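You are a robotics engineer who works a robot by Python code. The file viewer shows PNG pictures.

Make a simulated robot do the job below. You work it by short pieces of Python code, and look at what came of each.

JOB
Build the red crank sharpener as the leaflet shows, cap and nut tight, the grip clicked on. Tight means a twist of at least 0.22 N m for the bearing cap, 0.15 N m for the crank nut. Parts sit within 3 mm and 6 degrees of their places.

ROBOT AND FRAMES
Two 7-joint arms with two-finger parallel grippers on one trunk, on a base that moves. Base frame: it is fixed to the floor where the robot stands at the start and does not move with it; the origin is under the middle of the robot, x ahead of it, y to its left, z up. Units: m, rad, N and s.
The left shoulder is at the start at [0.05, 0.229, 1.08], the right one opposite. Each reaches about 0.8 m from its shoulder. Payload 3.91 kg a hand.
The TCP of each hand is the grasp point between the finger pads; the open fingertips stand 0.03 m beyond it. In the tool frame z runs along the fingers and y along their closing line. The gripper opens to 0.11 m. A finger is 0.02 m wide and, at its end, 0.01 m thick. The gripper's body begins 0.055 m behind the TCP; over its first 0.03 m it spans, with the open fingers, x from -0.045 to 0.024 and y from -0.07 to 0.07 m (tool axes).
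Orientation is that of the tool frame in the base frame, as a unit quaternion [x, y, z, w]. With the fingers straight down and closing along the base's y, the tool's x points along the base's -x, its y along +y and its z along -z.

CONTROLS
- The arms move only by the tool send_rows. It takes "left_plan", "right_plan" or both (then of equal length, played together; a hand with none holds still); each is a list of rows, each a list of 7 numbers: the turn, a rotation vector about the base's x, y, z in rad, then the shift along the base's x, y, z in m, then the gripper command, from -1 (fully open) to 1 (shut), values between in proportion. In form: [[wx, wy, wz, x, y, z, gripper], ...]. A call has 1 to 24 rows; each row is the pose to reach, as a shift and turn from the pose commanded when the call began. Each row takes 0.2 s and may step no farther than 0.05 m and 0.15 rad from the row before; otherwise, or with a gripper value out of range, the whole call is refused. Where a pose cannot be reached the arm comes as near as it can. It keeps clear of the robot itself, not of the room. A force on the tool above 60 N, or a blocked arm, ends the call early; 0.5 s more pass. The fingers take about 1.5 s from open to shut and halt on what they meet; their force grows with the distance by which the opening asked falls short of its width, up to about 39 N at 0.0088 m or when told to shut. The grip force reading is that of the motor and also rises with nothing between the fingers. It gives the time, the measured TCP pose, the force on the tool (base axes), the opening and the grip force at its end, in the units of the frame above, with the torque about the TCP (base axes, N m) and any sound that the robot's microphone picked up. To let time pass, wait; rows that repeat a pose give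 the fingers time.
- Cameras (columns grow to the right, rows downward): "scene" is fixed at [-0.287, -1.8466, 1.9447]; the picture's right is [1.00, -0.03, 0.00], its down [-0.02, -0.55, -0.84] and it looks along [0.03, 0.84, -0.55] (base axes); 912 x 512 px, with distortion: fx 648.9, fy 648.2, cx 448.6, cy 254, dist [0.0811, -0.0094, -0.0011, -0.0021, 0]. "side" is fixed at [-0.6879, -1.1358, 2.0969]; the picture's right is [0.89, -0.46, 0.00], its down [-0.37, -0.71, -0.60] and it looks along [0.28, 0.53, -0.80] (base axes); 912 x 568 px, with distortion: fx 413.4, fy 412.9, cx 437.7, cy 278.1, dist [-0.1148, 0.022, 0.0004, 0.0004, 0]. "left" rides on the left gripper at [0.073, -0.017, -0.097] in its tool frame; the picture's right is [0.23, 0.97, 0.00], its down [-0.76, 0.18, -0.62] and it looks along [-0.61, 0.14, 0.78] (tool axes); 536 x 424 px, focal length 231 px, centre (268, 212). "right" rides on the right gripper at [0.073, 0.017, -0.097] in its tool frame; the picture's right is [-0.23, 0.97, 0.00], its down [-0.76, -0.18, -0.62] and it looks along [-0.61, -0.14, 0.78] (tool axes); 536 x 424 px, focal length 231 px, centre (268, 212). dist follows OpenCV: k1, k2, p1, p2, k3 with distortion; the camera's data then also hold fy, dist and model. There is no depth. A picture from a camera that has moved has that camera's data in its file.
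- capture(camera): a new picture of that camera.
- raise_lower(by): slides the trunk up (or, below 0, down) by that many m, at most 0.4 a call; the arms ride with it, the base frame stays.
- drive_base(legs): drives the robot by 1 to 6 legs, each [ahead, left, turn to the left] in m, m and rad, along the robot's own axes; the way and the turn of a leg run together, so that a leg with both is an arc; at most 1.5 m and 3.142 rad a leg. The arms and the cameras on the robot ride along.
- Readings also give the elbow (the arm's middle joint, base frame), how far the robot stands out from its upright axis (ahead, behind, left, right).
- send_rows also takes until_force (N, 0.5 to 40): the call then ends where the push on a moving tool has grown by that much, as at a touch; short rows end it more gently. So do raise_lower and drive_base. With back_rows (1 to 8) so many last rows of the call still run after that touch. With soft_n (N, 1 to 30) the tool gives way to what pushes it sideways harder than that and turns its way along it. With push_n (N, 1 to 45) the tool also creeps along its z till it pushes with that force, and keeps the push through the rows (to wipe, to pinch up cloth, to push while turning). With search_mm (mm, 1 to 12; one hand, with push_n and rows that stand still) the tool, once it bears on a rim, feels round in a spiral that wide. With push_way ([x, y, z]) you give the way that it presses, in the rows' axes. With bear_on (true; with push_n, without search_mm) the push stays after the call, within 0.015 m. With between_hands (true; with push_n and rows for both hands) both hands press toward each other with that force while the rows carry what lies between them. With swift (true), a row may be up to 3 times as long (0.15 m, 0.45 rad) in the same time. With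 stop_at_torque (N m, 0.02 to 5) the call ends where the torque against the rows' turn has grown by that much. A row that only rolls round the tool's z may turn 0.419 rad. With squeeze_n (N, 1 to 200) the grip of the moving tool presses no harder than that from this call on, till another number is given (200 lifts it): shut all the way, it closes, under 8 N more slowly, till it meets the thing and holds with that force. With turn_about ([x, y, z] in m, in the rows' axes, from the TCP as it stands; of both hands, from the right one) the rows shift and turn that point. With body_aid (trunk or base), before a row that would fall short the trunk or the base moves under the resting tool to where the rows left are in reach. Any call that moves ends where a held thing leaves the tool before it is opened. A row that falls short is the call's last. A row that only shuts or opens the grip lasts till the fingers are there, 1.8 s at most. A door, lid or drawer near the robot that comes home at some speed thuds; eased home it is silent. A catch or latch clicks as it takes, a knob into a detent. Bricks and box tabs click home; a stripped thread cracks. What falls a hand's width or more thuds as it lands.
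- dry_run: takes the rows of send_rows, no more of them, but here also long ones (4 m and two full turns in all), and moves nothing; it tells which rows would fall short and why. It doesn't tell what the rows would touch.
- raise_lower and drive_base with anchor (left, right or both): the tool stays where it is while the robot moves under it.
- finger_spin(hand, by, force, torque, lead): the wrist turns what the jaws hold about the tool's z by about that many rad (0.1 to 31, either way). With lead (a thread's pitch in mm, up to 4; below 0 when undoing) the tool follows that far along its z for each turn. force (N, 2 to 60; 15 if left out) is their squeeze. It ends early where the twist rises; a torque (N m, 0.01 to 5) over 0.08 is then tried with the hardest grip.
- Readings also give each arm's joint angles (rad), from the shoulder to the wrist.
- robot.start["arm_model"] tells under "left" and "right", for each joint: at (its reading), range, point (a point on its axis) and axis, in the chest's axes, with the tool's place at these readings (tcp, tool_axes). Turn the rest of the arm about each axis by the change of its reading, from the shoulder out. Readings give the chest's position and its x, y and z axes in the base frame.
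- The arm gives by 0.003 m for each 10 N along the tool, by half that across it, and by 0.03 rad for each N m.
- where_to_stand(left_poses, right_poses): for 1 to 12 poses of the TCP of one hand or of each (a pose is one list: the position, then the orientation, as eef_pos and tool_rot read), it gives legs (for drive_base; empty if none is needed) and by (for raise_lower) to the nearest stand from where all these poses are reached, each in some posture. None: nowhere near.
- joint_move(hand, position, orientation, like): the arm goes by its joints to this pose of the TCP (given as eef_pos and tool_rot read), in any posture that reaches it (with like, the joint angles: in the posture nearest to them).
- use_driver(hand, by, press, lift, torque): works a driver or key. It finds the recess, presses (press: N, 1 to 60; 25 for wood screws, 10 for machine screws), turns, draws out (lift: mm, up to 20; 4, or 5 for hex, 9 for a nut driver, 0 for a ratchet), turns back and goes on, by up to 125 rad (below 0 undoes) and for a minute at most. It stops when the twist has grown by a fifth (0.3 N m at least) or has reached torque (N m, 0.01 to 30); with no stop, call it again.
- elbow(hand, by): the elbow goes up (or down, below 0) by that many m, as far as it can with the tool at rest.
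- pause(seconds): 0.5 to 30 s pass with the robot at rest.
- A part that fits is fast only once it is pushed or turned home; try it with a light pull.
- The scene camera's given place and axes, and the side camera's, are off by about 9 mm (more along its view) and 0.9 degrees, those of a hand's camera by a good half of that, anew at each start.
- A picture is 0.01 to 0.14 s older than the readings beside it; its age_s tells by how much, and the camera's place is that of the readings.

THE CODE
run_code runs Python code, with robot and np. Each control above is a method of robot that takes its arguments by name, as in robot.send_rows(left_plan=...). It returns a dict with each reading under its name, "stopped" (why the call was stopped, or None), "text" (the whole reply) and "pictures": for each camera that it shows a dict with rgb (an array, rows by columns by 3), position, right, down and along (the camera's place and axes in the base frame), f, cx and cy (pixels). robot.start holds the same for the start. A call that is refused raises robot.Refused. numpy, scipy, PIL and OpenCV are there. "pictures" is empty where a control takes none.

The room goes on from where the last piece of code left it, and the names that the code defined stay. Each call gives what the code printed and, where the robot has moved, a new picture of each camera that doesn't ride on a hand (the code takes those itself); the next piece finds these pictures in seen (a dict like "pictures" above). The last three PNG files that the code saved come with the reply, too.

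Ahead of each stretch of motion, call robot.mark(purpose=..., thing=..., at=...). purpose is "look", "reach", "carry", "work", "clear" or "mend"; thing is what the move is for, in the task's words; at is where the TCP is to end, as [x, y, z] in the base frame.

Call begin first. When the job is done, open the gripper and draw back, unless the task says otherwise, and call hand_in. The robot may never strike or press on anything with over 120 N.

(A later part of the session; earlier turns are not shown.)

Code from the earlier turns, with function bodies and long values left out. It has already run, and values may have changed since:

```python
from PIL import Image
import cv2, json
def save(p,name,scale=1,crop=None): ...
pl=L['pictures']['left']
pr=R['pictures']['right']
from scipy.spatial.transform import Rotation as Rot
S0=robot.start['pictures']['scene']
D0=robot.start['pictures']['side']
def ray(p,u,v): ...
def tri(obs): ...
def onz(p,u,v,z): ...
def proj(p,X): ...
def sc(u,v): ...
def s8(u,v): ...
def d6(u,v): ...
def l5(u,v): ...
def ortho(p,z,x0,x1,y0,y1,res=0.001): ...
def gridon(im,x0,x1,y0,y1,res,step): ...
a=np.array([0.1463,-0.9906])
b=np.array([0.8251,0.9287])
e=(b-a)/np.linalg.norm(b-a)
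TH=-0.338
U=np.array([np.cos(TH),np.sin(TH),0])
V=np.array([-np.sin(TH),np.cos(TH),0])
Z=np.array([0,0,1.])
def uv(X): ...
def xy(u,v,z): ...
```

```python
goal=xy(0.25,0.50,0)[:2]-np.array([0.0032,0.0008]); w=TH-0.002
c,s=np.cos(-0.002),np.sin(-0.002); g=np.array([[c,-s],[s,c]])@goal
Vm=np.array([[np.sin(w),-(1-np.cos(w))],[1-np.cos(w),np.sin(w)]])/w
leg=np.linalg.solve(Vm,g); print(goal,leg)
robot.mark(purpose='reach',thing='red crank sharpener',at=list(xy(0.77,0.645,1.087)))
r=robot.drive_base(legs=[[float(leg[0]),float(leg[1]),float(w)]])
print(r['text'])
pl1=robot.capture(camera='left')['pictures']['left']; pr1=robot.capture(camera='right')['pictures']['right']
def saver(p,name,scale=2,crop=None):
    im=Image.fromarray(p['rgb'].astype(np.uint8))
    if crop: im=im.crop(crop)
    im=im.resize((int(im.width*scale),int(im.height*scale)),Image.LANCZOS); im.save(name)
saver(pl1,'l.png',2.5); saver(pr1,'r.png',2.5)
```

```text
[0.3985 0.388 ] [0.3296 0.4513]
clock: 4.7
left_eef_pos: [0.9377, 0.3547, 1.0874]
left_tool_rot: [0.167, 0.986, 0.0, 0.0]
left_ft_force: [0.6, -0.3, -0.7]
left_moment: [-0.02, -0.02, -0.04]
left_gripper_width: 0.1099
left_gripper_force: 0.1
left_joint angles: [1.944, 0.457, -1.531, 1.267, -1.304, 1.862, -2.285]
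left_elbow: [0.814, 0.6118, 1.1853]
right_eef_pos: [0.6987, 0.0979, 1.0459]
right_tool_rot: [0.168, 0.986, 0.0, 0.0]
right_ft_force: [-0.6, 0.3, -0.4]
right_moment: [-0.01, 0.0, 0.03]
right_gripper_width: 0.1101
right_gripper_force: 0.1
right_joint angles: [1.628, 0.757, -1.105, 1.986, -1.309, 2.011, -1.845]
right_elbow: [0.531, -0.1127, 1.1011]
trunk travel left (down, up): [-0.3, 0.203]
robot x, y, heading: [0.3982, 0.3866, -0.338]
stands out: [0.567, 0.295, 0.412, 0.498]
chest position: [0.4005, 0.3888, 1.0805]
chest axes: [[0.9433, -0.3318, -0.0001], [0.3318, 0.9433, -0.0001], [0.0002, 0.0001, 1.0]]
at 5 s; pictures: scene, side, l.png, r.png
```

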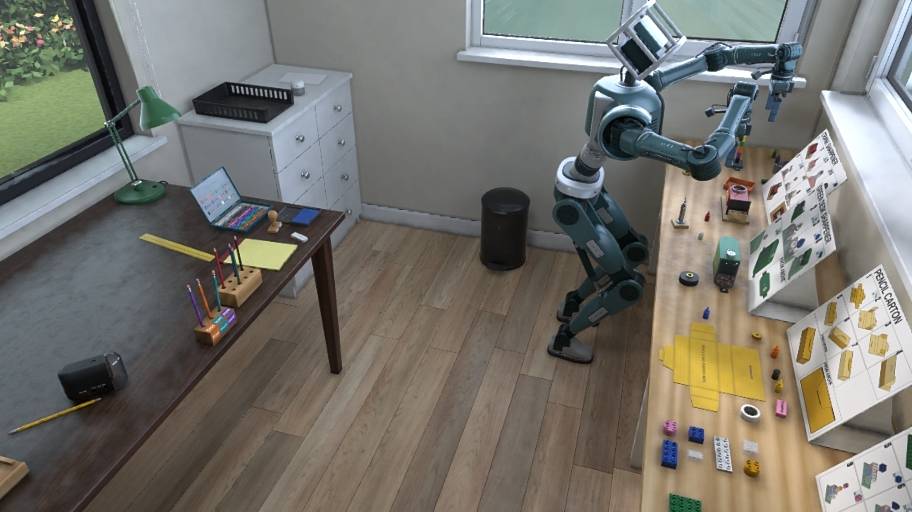

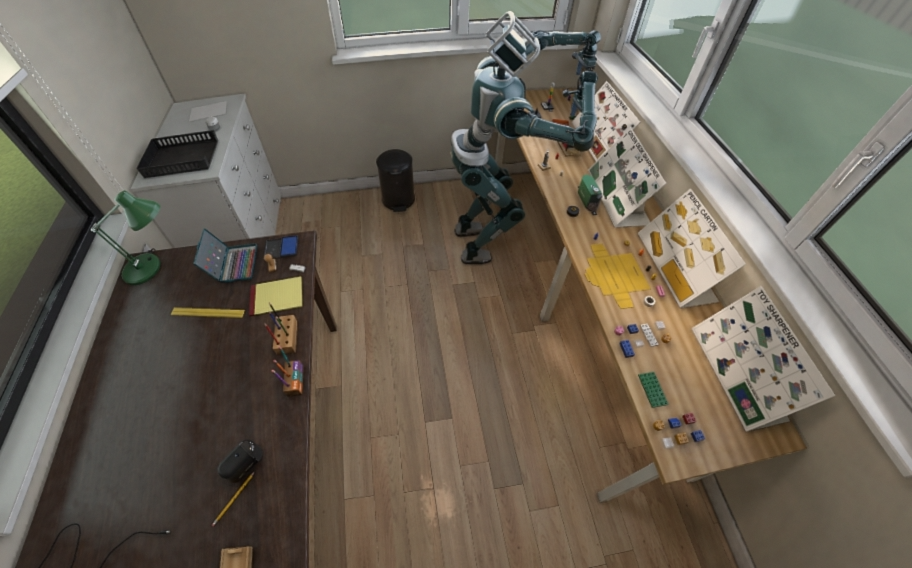

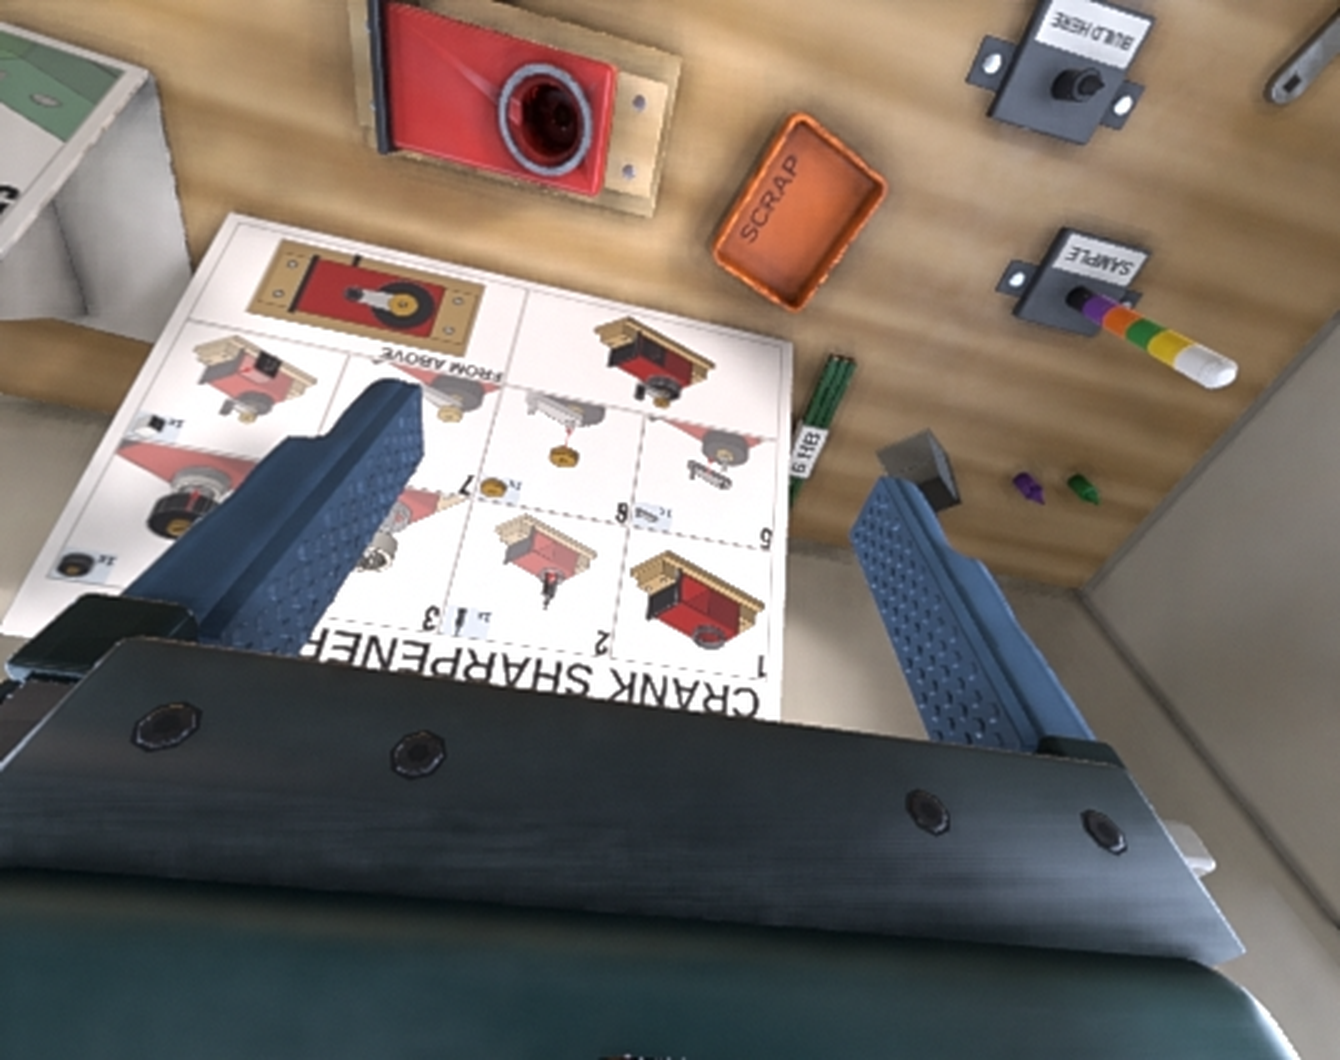

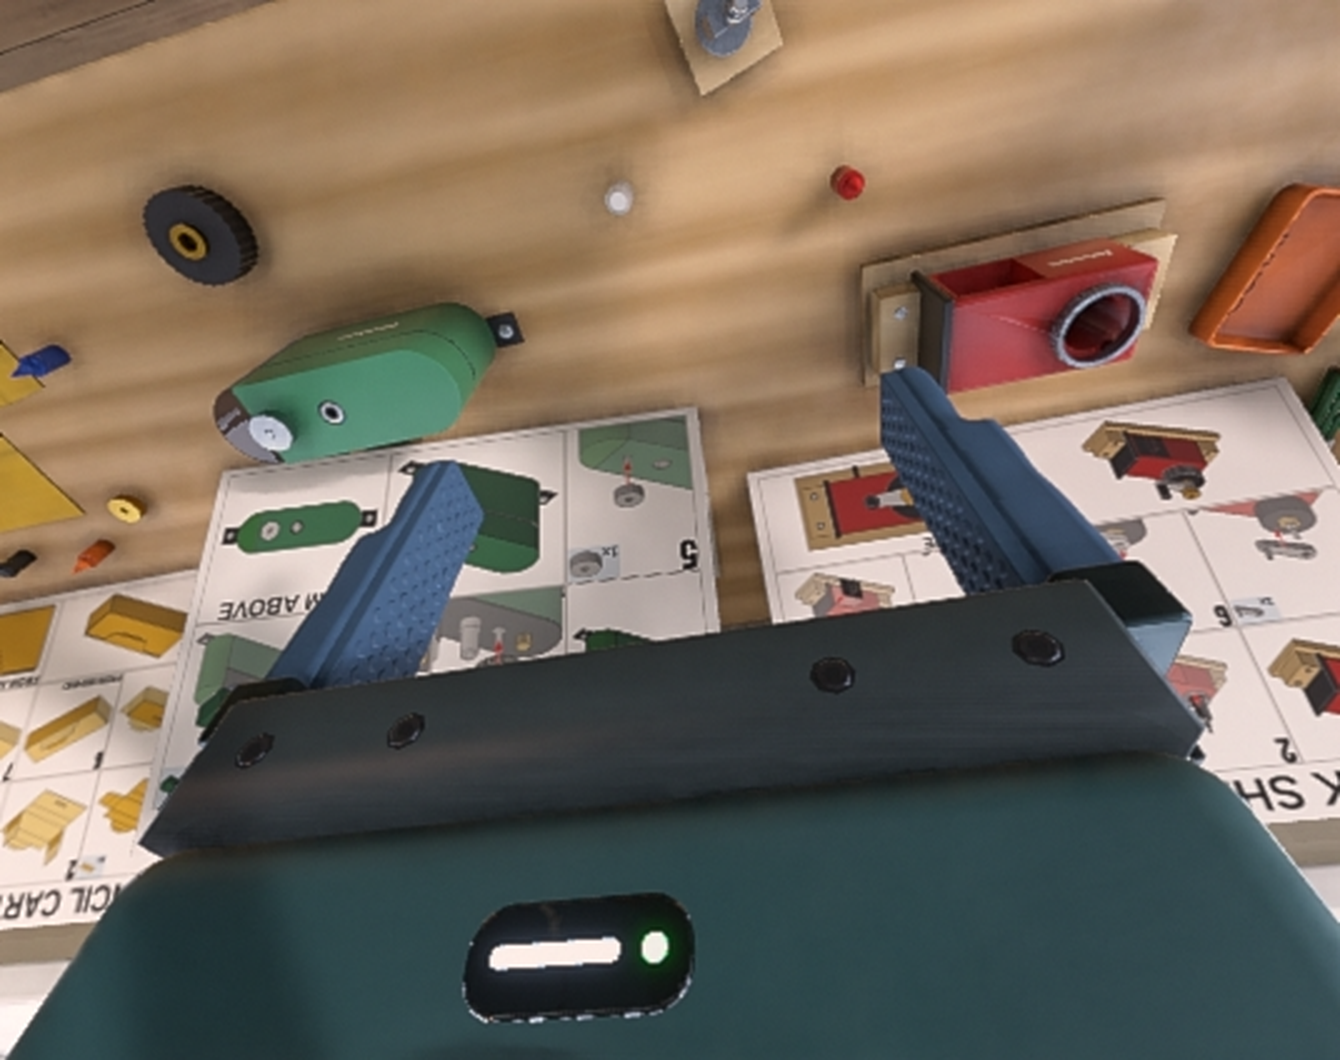

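```python
def P25(p,u,v): return (p,u/2.5-0.3,v/2.5-0.3)
BL=tri([P25(pl1,793,341),P25(pr1,1286,378),l5(698,848)]); BR=tri([P25(pl1,230,212),P25(pr1,748,474),l5(105,608)])
print(BL,BR, uv(BL[0]),uv(BR[0]))
TL=np.array([1.1789,0.4082,0.9895]); TR=np.array([1.0447,0.0132,0.9871])
print(uv(TL),uv(TR))
def plane_view(p,O,ex,ey,w,h,res):
    xs=np.arange(0,w,res); ys=np.arange(0,h,res)
    X,Y=np.meshgrid(xs,ys)
    P=O+X.reshape(-1,1)*ex+Y.reshape(-1,1)*ey
    q=proj(p,P).reshape(X.shape+(2,)).astype(np.float32)
    return cv2.remap(p['rgb'].astype(np.uint8),q[...,0],q[...,1],cv2.INTER_LANCZOS4)
ex=(BR[0]-BL[0]); W=np.linalg.norm(ex); ex/=W
ey=(BL[0]+BR[0]-TL-TR)/2; ey-=ex*(ey@ex); H=np.linalg.norm(ey); ey/=H; print(W,H,uv(ey))
LO=BL[0]-H*ey
Image.fromarray(plane_view(pl1,LO-0.01*ex-0.01*ey,ex,ey,W+0.02,H+0.02,0.0003)).save('a.png')
Image.fromarray(plane_view(pr1,LO-0.01*ex-0.01*ey,ex,ey,W+0.02,H+0.02,0.0003)).save('b.png')
save(seen['scene'],'s.png',6,(650,270,830,500))
```

```text
(array([1.0454, 0.4403, 0.7211]), [0.0011627191074489772, 0.003121979803137939, 0.0023143242854121097]) (array([0.904 , 0.0469, 0.7267]), [0.0033025056084511335, 0.0055690565733314415, 0.002826825810443797]) [0.8402 0.762  0.7211] [0.8373 0.344  0.7267]
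[0.9768 0.776  0.9895] [0.9812 0.3589 0.9871]
0.418057128826291 0.29945062090288743 [-0.4681 -0.0086 -0.8836]
at 5 s; pictures: a.png, b.png, s.png
```

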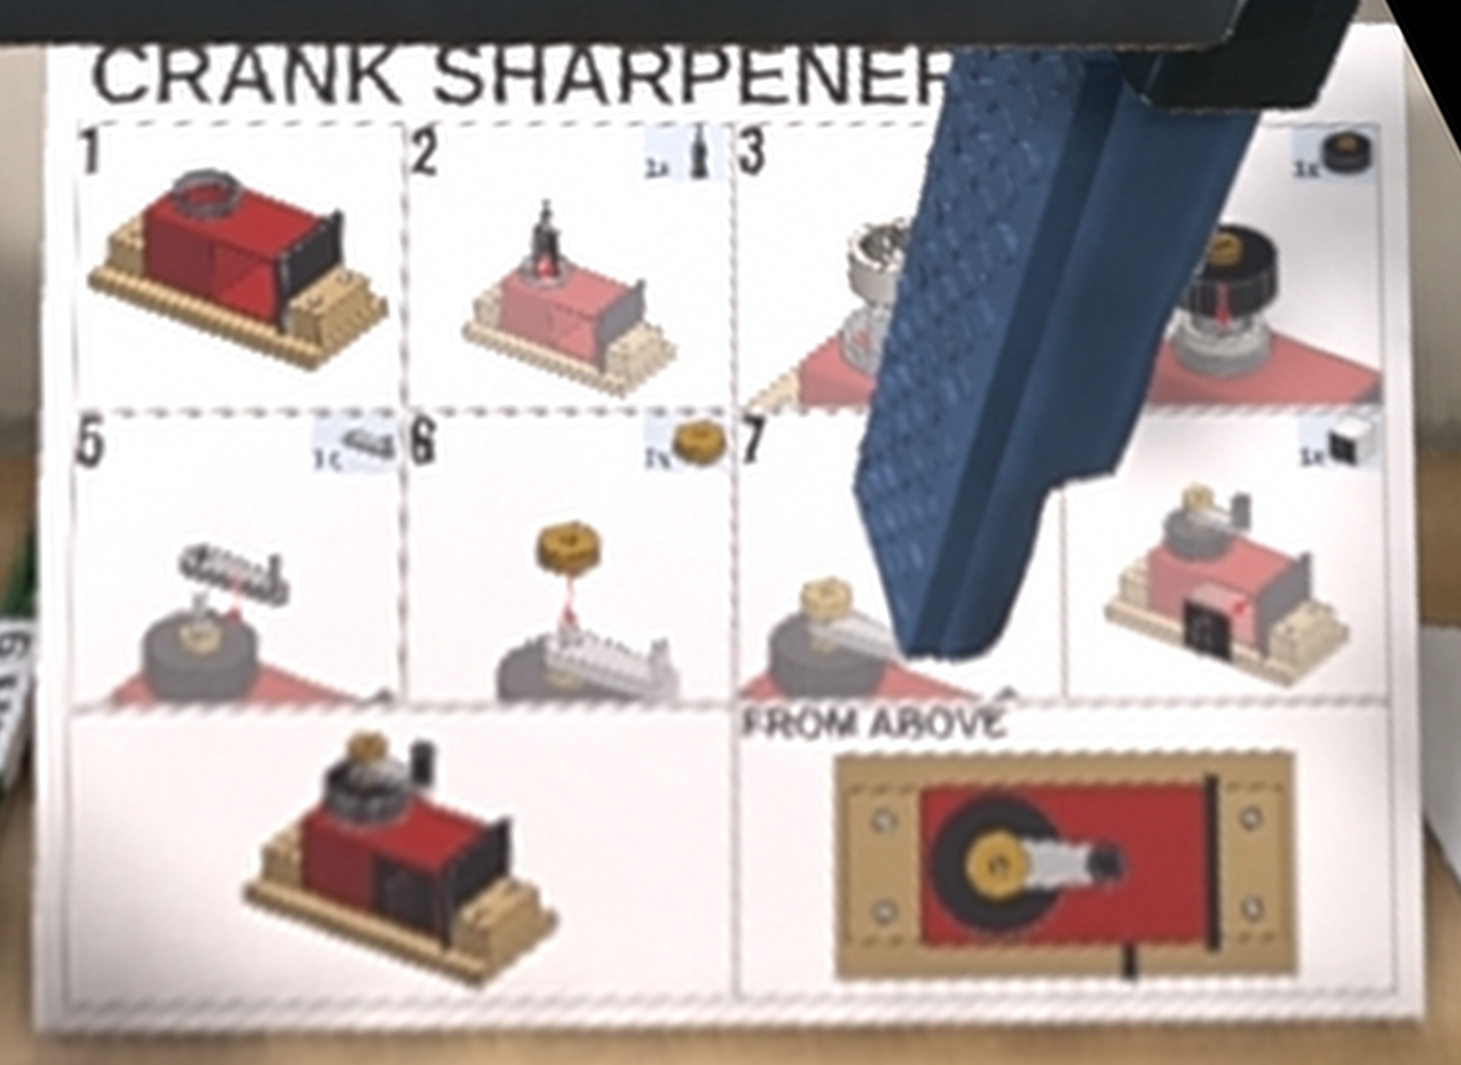

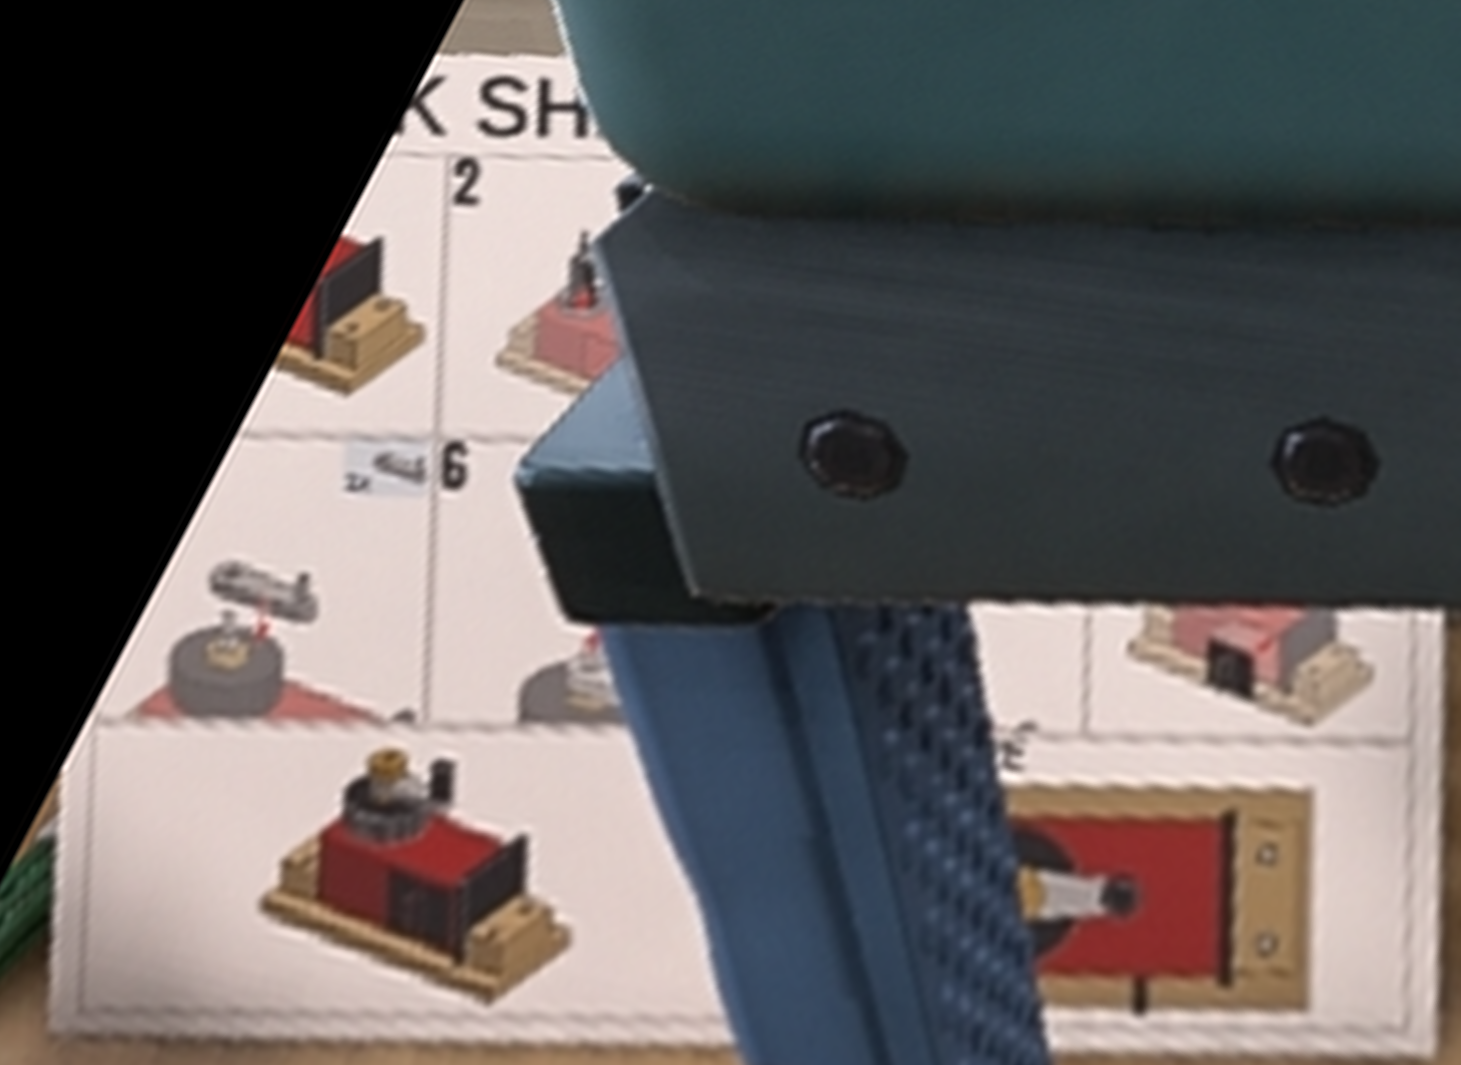

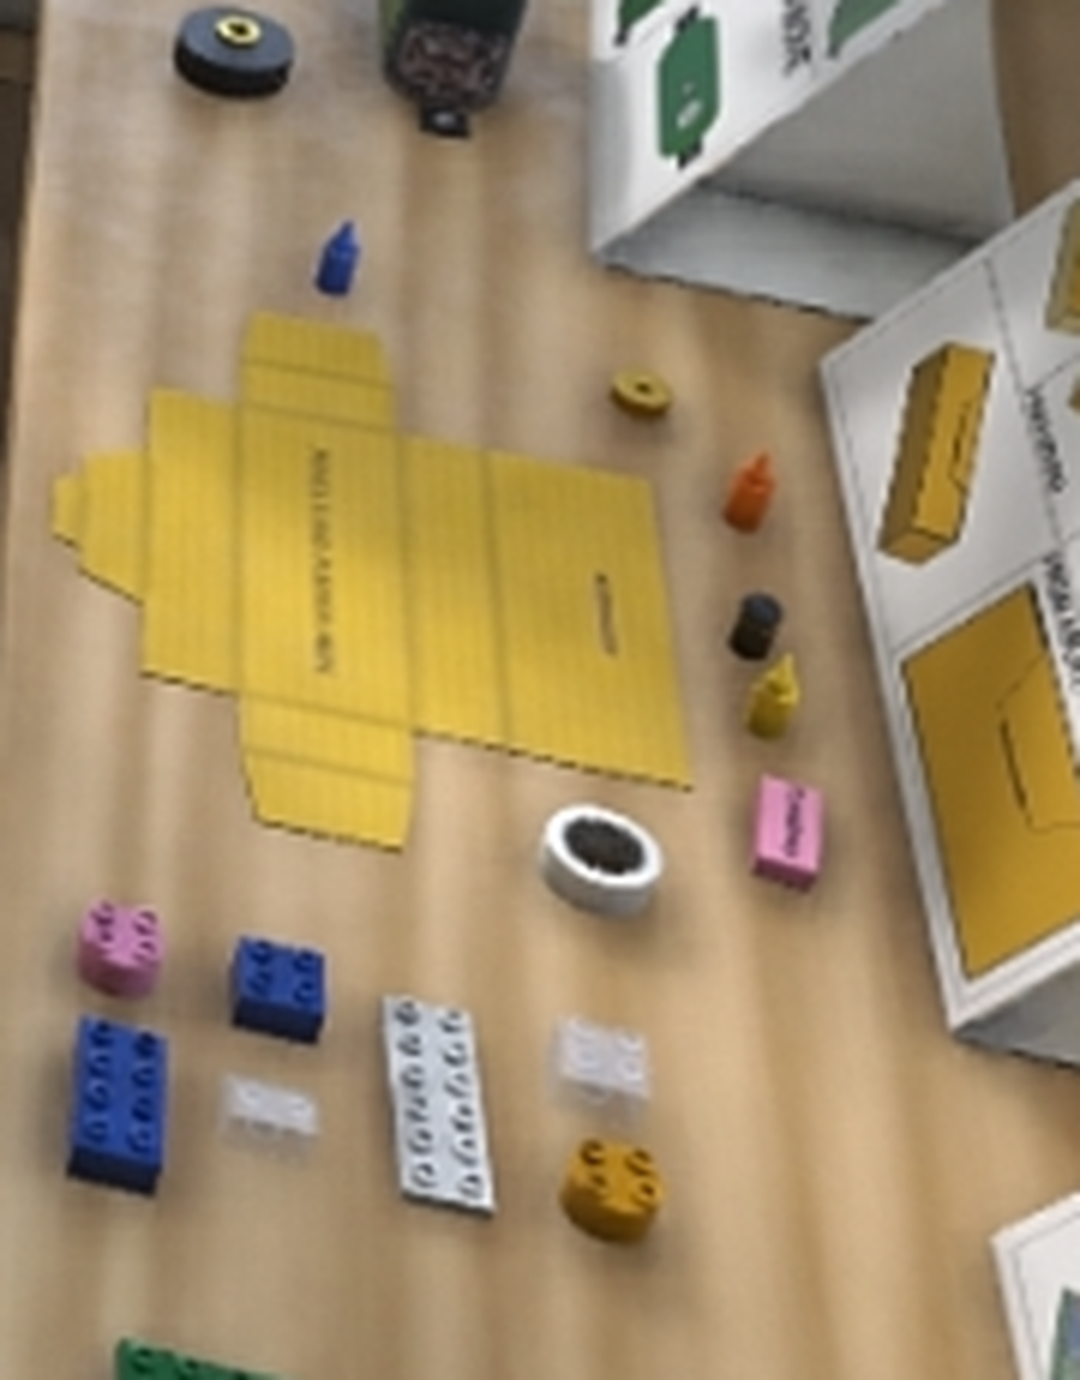

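```python
def s6(u,v): return (S0,650+u/6-0.42,270+v/6-0.42)
print('ring gear',uv(tri([s6(602,846),(pr,72/2,404/2),(D0,650,300)])[0]))
print('nut',uv(tri([s6(642,388),P25(pr1,124,510),(D0,627,243)])[0]))
print('grip',uv(tri([s6(761,606),(pr,238/2,471/2)])[0]))
print('cap',uv(tri([s6(238,30),(pr,574/2,354/2),P25(pr1,186,241),(pl,127/2,101/2)])[0]))
print('ring',tri([P25(pl1,545,119),P25(pr1,1099,326),l5(567,745),(pr,1004/2,538/2)]))
print('drawer',uv(tri([P25(pl1,930,470),d6(465,268)])[0]))
def montage(items,name,size=500):
    ims=[]
    for p,cx,cy,h in items:
        im=Image.fromarray(p['rgb'].astype(np.uint8)).crop((int(cx-h),int(cy-h),int(cx+h),int(cy+h))).resize((size,size),Image.LANCZOS); ims.append(im)
    n=len(ims); cols=min(n,3); rows=(n+cols-1)//cols
    M=Image.new('RGB',(cols*size,rows*size))
    for i,im in enumerate(ims): M.paste(im,((i%cols)*size,(i//cols)*size))
    M.save(name)
montage([(pl,269,152,26),(pr,470,188,34),(pr1,289,15,30),(pl1,218,47,30),(pr1,440,130,30),(pl1,368,188,26)],'a.png')
montage([(pr,38,202,20),(pr,120,232,14),(pr1,50,204,14),(pr1,80,94,28),(pl1,520,25,26),(seen['scene'],682,213,22)],'b.png')
```

```text
ring gear [ 0.701  -0.5218  0.7358]
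nut [ 0.7429 -0.2039  0.7312]
grip [ 0.7716 -0.3619  0.743 ]
cap [0.5645 0.0196 0.7485]
ring (array([0.8763, 0.2907, 0.7953]), [0.0006643296604668519, 0.002161179150034088, 0.00481571603124444, 0.002494956945886407])
drawer [0.9029 0.9007 0.7688]
at 5 s; pictures: a.png, b.png
```

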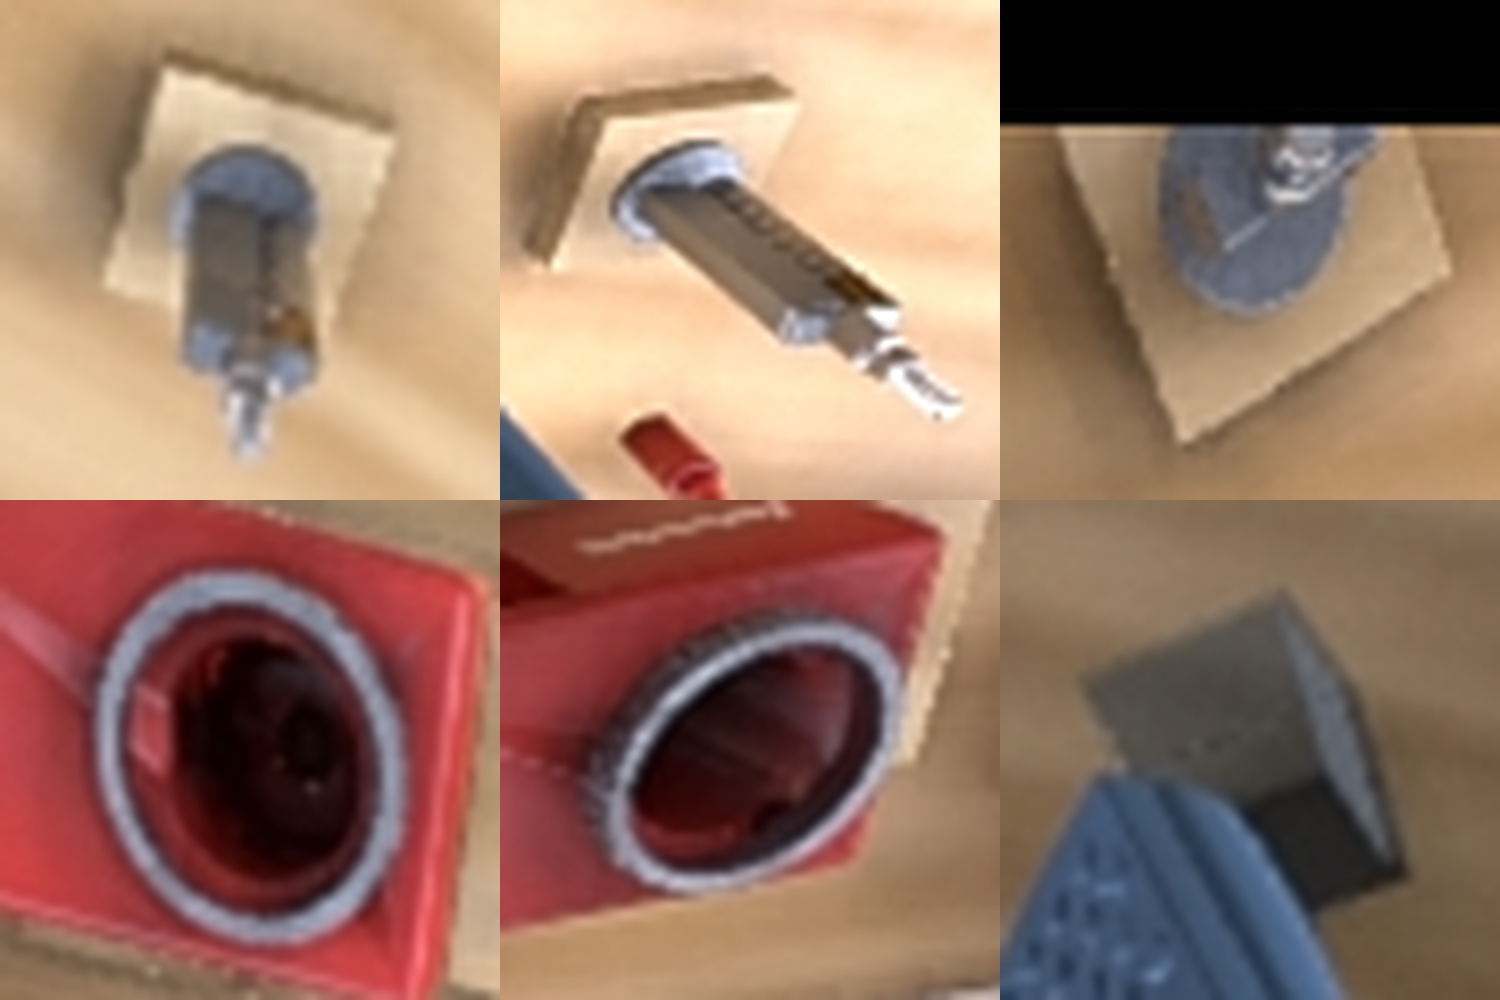

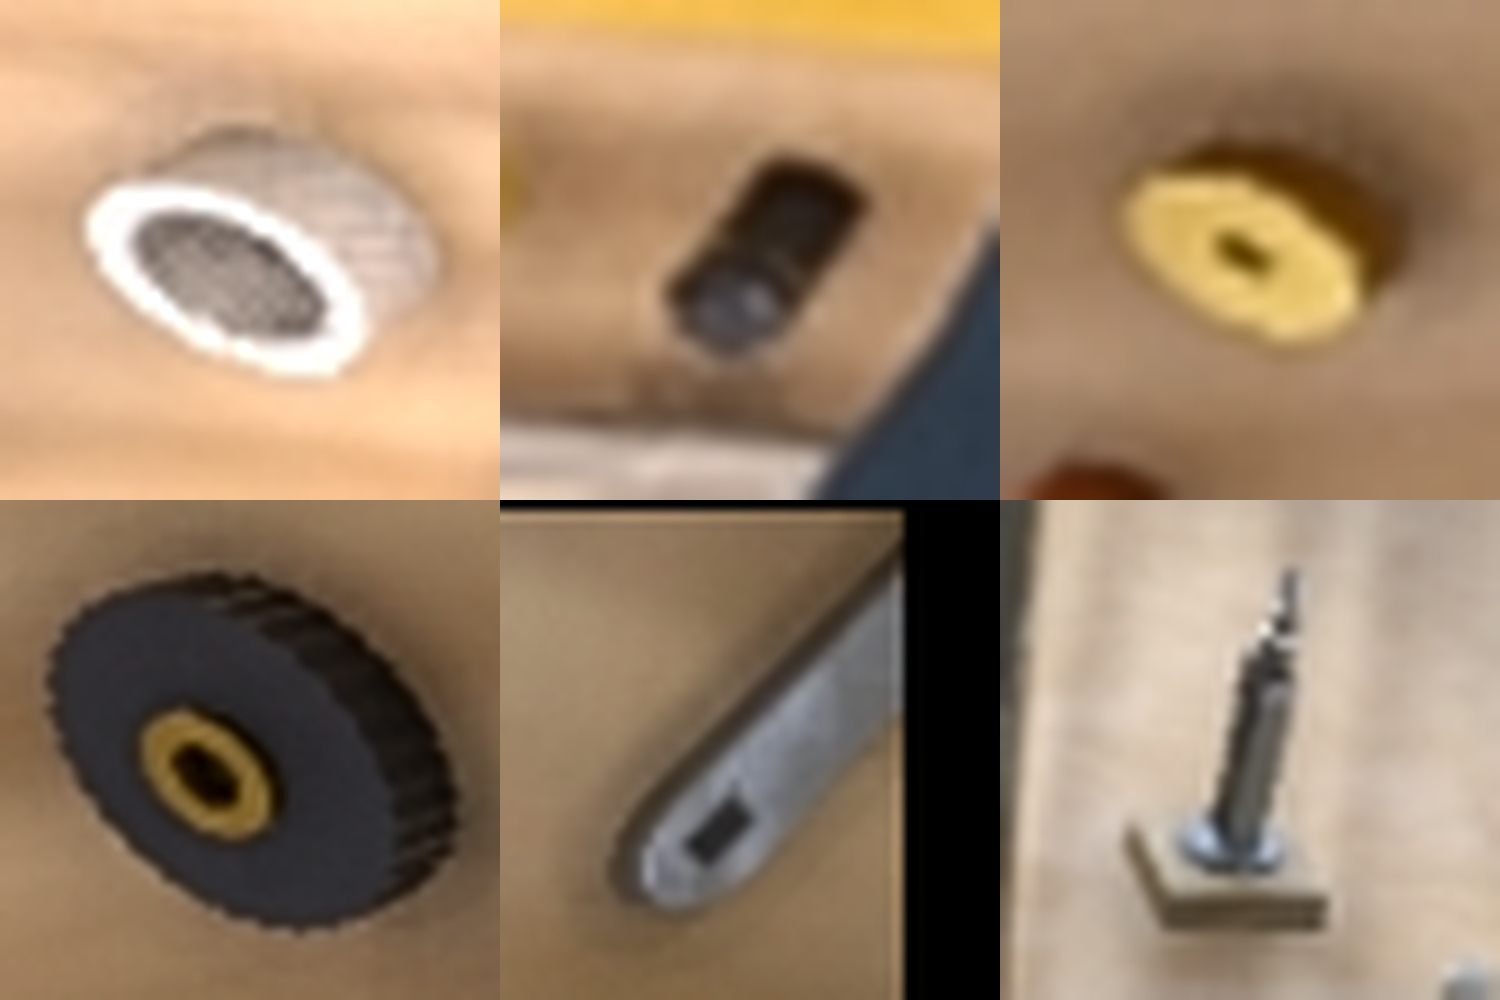

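```python
from scipy.interpolate import PchipInterpolator
RDOWN=Rot.from_quat([0,1,0,0])
def Rt(yaw=0,pitch=0,roll=0):
    # degrees, in the bench frame; pitch>0 points the fingers away from the robot (before yaw)
    return Rot.from_euler('z',TH+np.radians(yaw))*Rot.from_euler('y',-np.radians(pitch))*Rot.from_euler('x',np.radians(roll))*RDOWN
last=r
cmd={h:[np.array(r[h+'_eef_pos']),Rot.from_quat(r[h+'_tool_rot']),-1.0] for h in ('left','right')}
def gw(w): return float(np.clip(1-2*w/0.11,-1,1))
def sync(h,r=None):
    r=r or last
    cmd[h][0]=np.array(r[h+'_eef_pos']); cmd[h][1]=Rot.from_quat(r[h+'_tool_rot'])
def path_rows(h,wps,n=None,vmax=0.04,wmax=0.12):
    p0,R0,g0=cmd[h]
    pts=[np.r_[np.zeros(6),g0]]; g=g0; Rl=R0
    for w in wps:
        p,Rr,gg=(list(w)+[None,None])[:3]
        Rl=Rl if Rr is None else Rr
        g=g if gg is None else gg
        pts.append(np.r_[(Rl*R0.inv()).as_rotvec(),np.asarray(p)-p0,g])
    pts=np.array(pts); d=np.diff(pts,axis=0)
    seg=np.maximum(np.maximum(np.linalg.norm(d[:,3:6],axis=1)/vmax,np.linalg.norm(d[:,:3],axis=1)/wmax),0.3)
    s=np.r_[0,np.cumsum(seg)]; f=PchipInterpolator(s/s[-1],pts)
    def mk(n):
        t=np.arange(0,n+1)/n; e=0.45*t+0.55*(3*t**2-2*t**3)
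        return f(e)
    if n is None:
        n=max(2,int(np.ceil(s[-1]*1.25)))
        while True:
            q=mk(n); dd=np.diff(q,axis=0)
            if np.linalg.norm(dd[:,3:6],axis=1).max()<=min(0.049,vmax*1.2) and np.linalg.norm(dd[:,:3],axis=1).max()<=min(0.147,wmax*1.2): break
            n+=1
    q=mk(n)[1:]; q[:,6]=np.clip(q[:,6],-1,1)
    return q
def brief(r,hands):
    for h in hands:
        R_=Rot.from_quat(r[h+'_tool_rot']); e=(Rot.from_euler('z',-TH)*R_*RDOWN.inv()).as_euler('ZYX',degrees=True)
        print(h,'uvz',uv(r[h+'_eef_pos']),'yaw,pitch,roll',np.round(e*[1,-1,1],1),'F',np.round(uv(r[h+'_ft_force']),1),'M',np.round(uv(r[h+'_moment']),2),'w',r[h+'_gripper_width'],'gf',r[h+'_gripper_force'],'q',r[h+'_joint angles'])
    print('stopped:',r['stopped'],'t',r['clock'], 'chest',uv(r['chest position']))
    extra=[l for l in r['text'].split('\n') if not l.startswith(('left_','right_','clock','trunk travel','robot x','stands out','chest '))]
    if extra: print('\n'.join(extra))
def play(plans,**kw):
    global last
    r=robot.send_rows(**{h+'_plan':[[float(x) for x in row] for row in q] for h,q in plans.items()},**kw)
    last=r
    for h,q in plans.items():
        if r['stopped'] or any(k in kw for k in ('push_n','soft_n','until_force','stop_at_torque')): sync(h,r)
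        else:
            cmd[h][0]=cmd[h][0]+q[-1][3:6]; cmd[h][1]=Rot.from_rotvec(q[-1][:3])*cmd[h][1]
        cmd[h][2]=float(q[-1][6])
    brief(r,plans.keys()); return r
def move(left=None,right=None,dry=False,vmax=0.04,wmax=0.12,n=None,**kw):
    W_={h:w for h,w in (('left',left),('right',right)) if w}
    if n is None: n=max(len(path_rows(h,w,None,vmax,wmax)) for h,w in W_.items())
    plans={h:path_rows(h,w,n) for h,w in W_.items()}
    if dry:
        k=np.unique(np.linspace(0,n-1,min(n,24)).round().astype(int))
        d=robot.dry_run(**{h+'_plan':q[k].tolist() for h,q in plans.items()}); print(n,'rows:',d['text']); return d
    while n>24:
        k=min(24,(n+1)//2); rest={}
        for h,q in plans.items():
            z=q[k:].copy(); Rk=Rot.from_rotvec(q[k-1,:3])
            z[:,:3]=(Rot.from_rotvec(z[:,:3])*Rk.inv()).as_rotvec(); z[:,3:6]-=q[k-1,3:6]; rest[h]=z
        r=play({h:q[:k] for h,q in plans.items()},**kw)
        if r['stopped']: return r
        plans=rest; n-=k
    return play(plans,**kw)
PICS={}
def cap(h,name):
    p=robot.capture(camera=h)['pictures'][h]
    p['hand']=h; p['tcp']=np.array(last[h+'_eef_pos']); p['rot']=Rot.from_quat(last[h+'_tool_rot']); p['cmd']=(cmd[h][0].copy(),cmd[h][1]); p['w']=last[h+'_gripper_width']
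    PICS[name]=p; return p
Lw=[(xy(0.84,0.505,0.955),Rt(0,33))]; Rw=[(xy(0.545,0.33,0.95),Rt(0,0),gw(0.06))]
move(left=Lw,right=Rw,dry=True)
```

```text
7 rows: every row is in reach
at 5 s; pictures: scene, side
```

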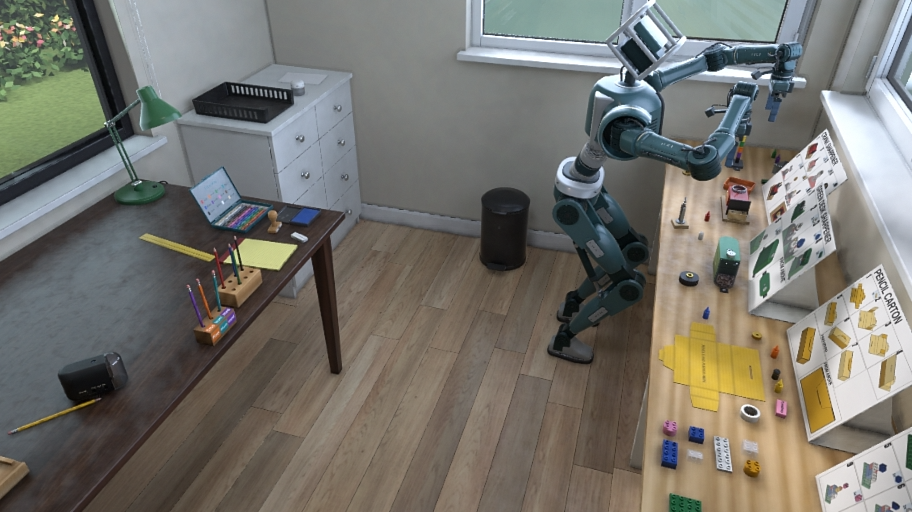

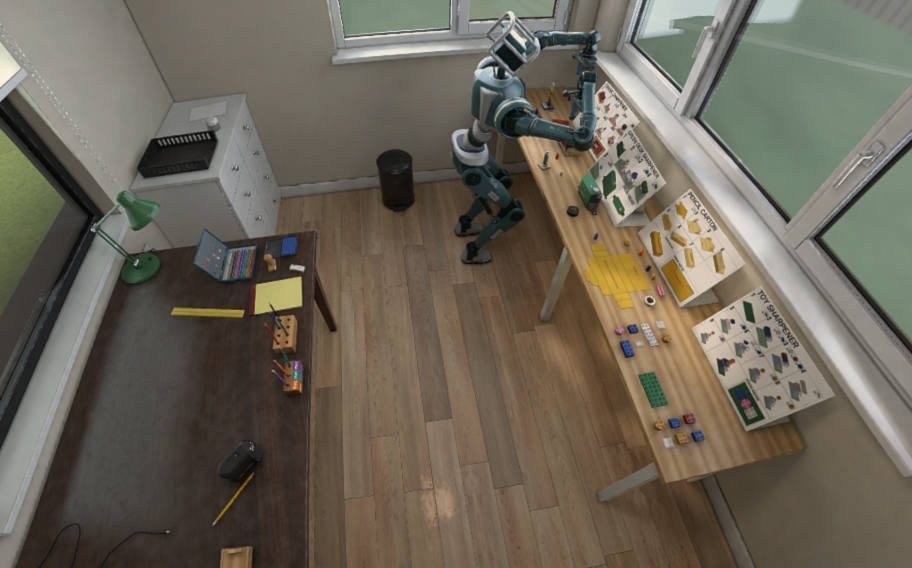

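```python
PICS['l0']=pl; PICS['r0']=pr; PICS['l1']=pl1; PICS['r1']=pr1
for nm,h,rr in (('l0','left',robot.start),('r0','right',robot.start),('l1','left',r),('r1','right',r)):
    p=PICS[nm]; p['hand']=h; p['tcp']=np.array(rr[h+'_eef_pos']); p['rot']=Rot.from_quat(rr[h+'_tool_rot']); p['w']=0.11; p['cmd']=(p['tcp'],p['rot'])
robot.mark(purpose='look',thing='leaflet',at=list(Lw[0][0]))
move(left=Lw,right=Rw)
p=cap('left','l2'); q=cap('right','r2')
Image.fromarray(plane_view(p,LO+0.0*ex-0.0*ey,ex,ey,W,H,0.00027)).save('a.png')
saver(q,'r.png',2.5); saver(p,'l.png',2.5)
```

```text
left uvz [0.8393 0.5024 0.9535] yaw,pitch,roll [ 0.2 32.8 -0.3] F [ 0.2  0.2 -0.1] M [ 0.01 -0.03  0.01] w 0.1099 gf 0.0 q [1.756, 0.202, -1.723, 1.391, -1.916, 1.288, -1.873]
right uvz [0.5442 0.3305 0.9481] yaw,pitch,roll [0.  0.1 0. ] F [ 0.3  0.5 -0.6] M [0.01 0.03 0.  ] w 0.0601 gf 0.0 q [1.581, 0.915, -1.33, 2.4, -1.384, 1.731, -1.641]
stopped: None t 6.6 chest [0.249  0.4997 1.08  ]
left joints allow a turn about the tool's z of: [1.047, -5.411]
right joints allow a turn about the tool's z of: [4.712, -1.396]
at 7 s; pictures: scene, side, a.png, r.png, l.png
```

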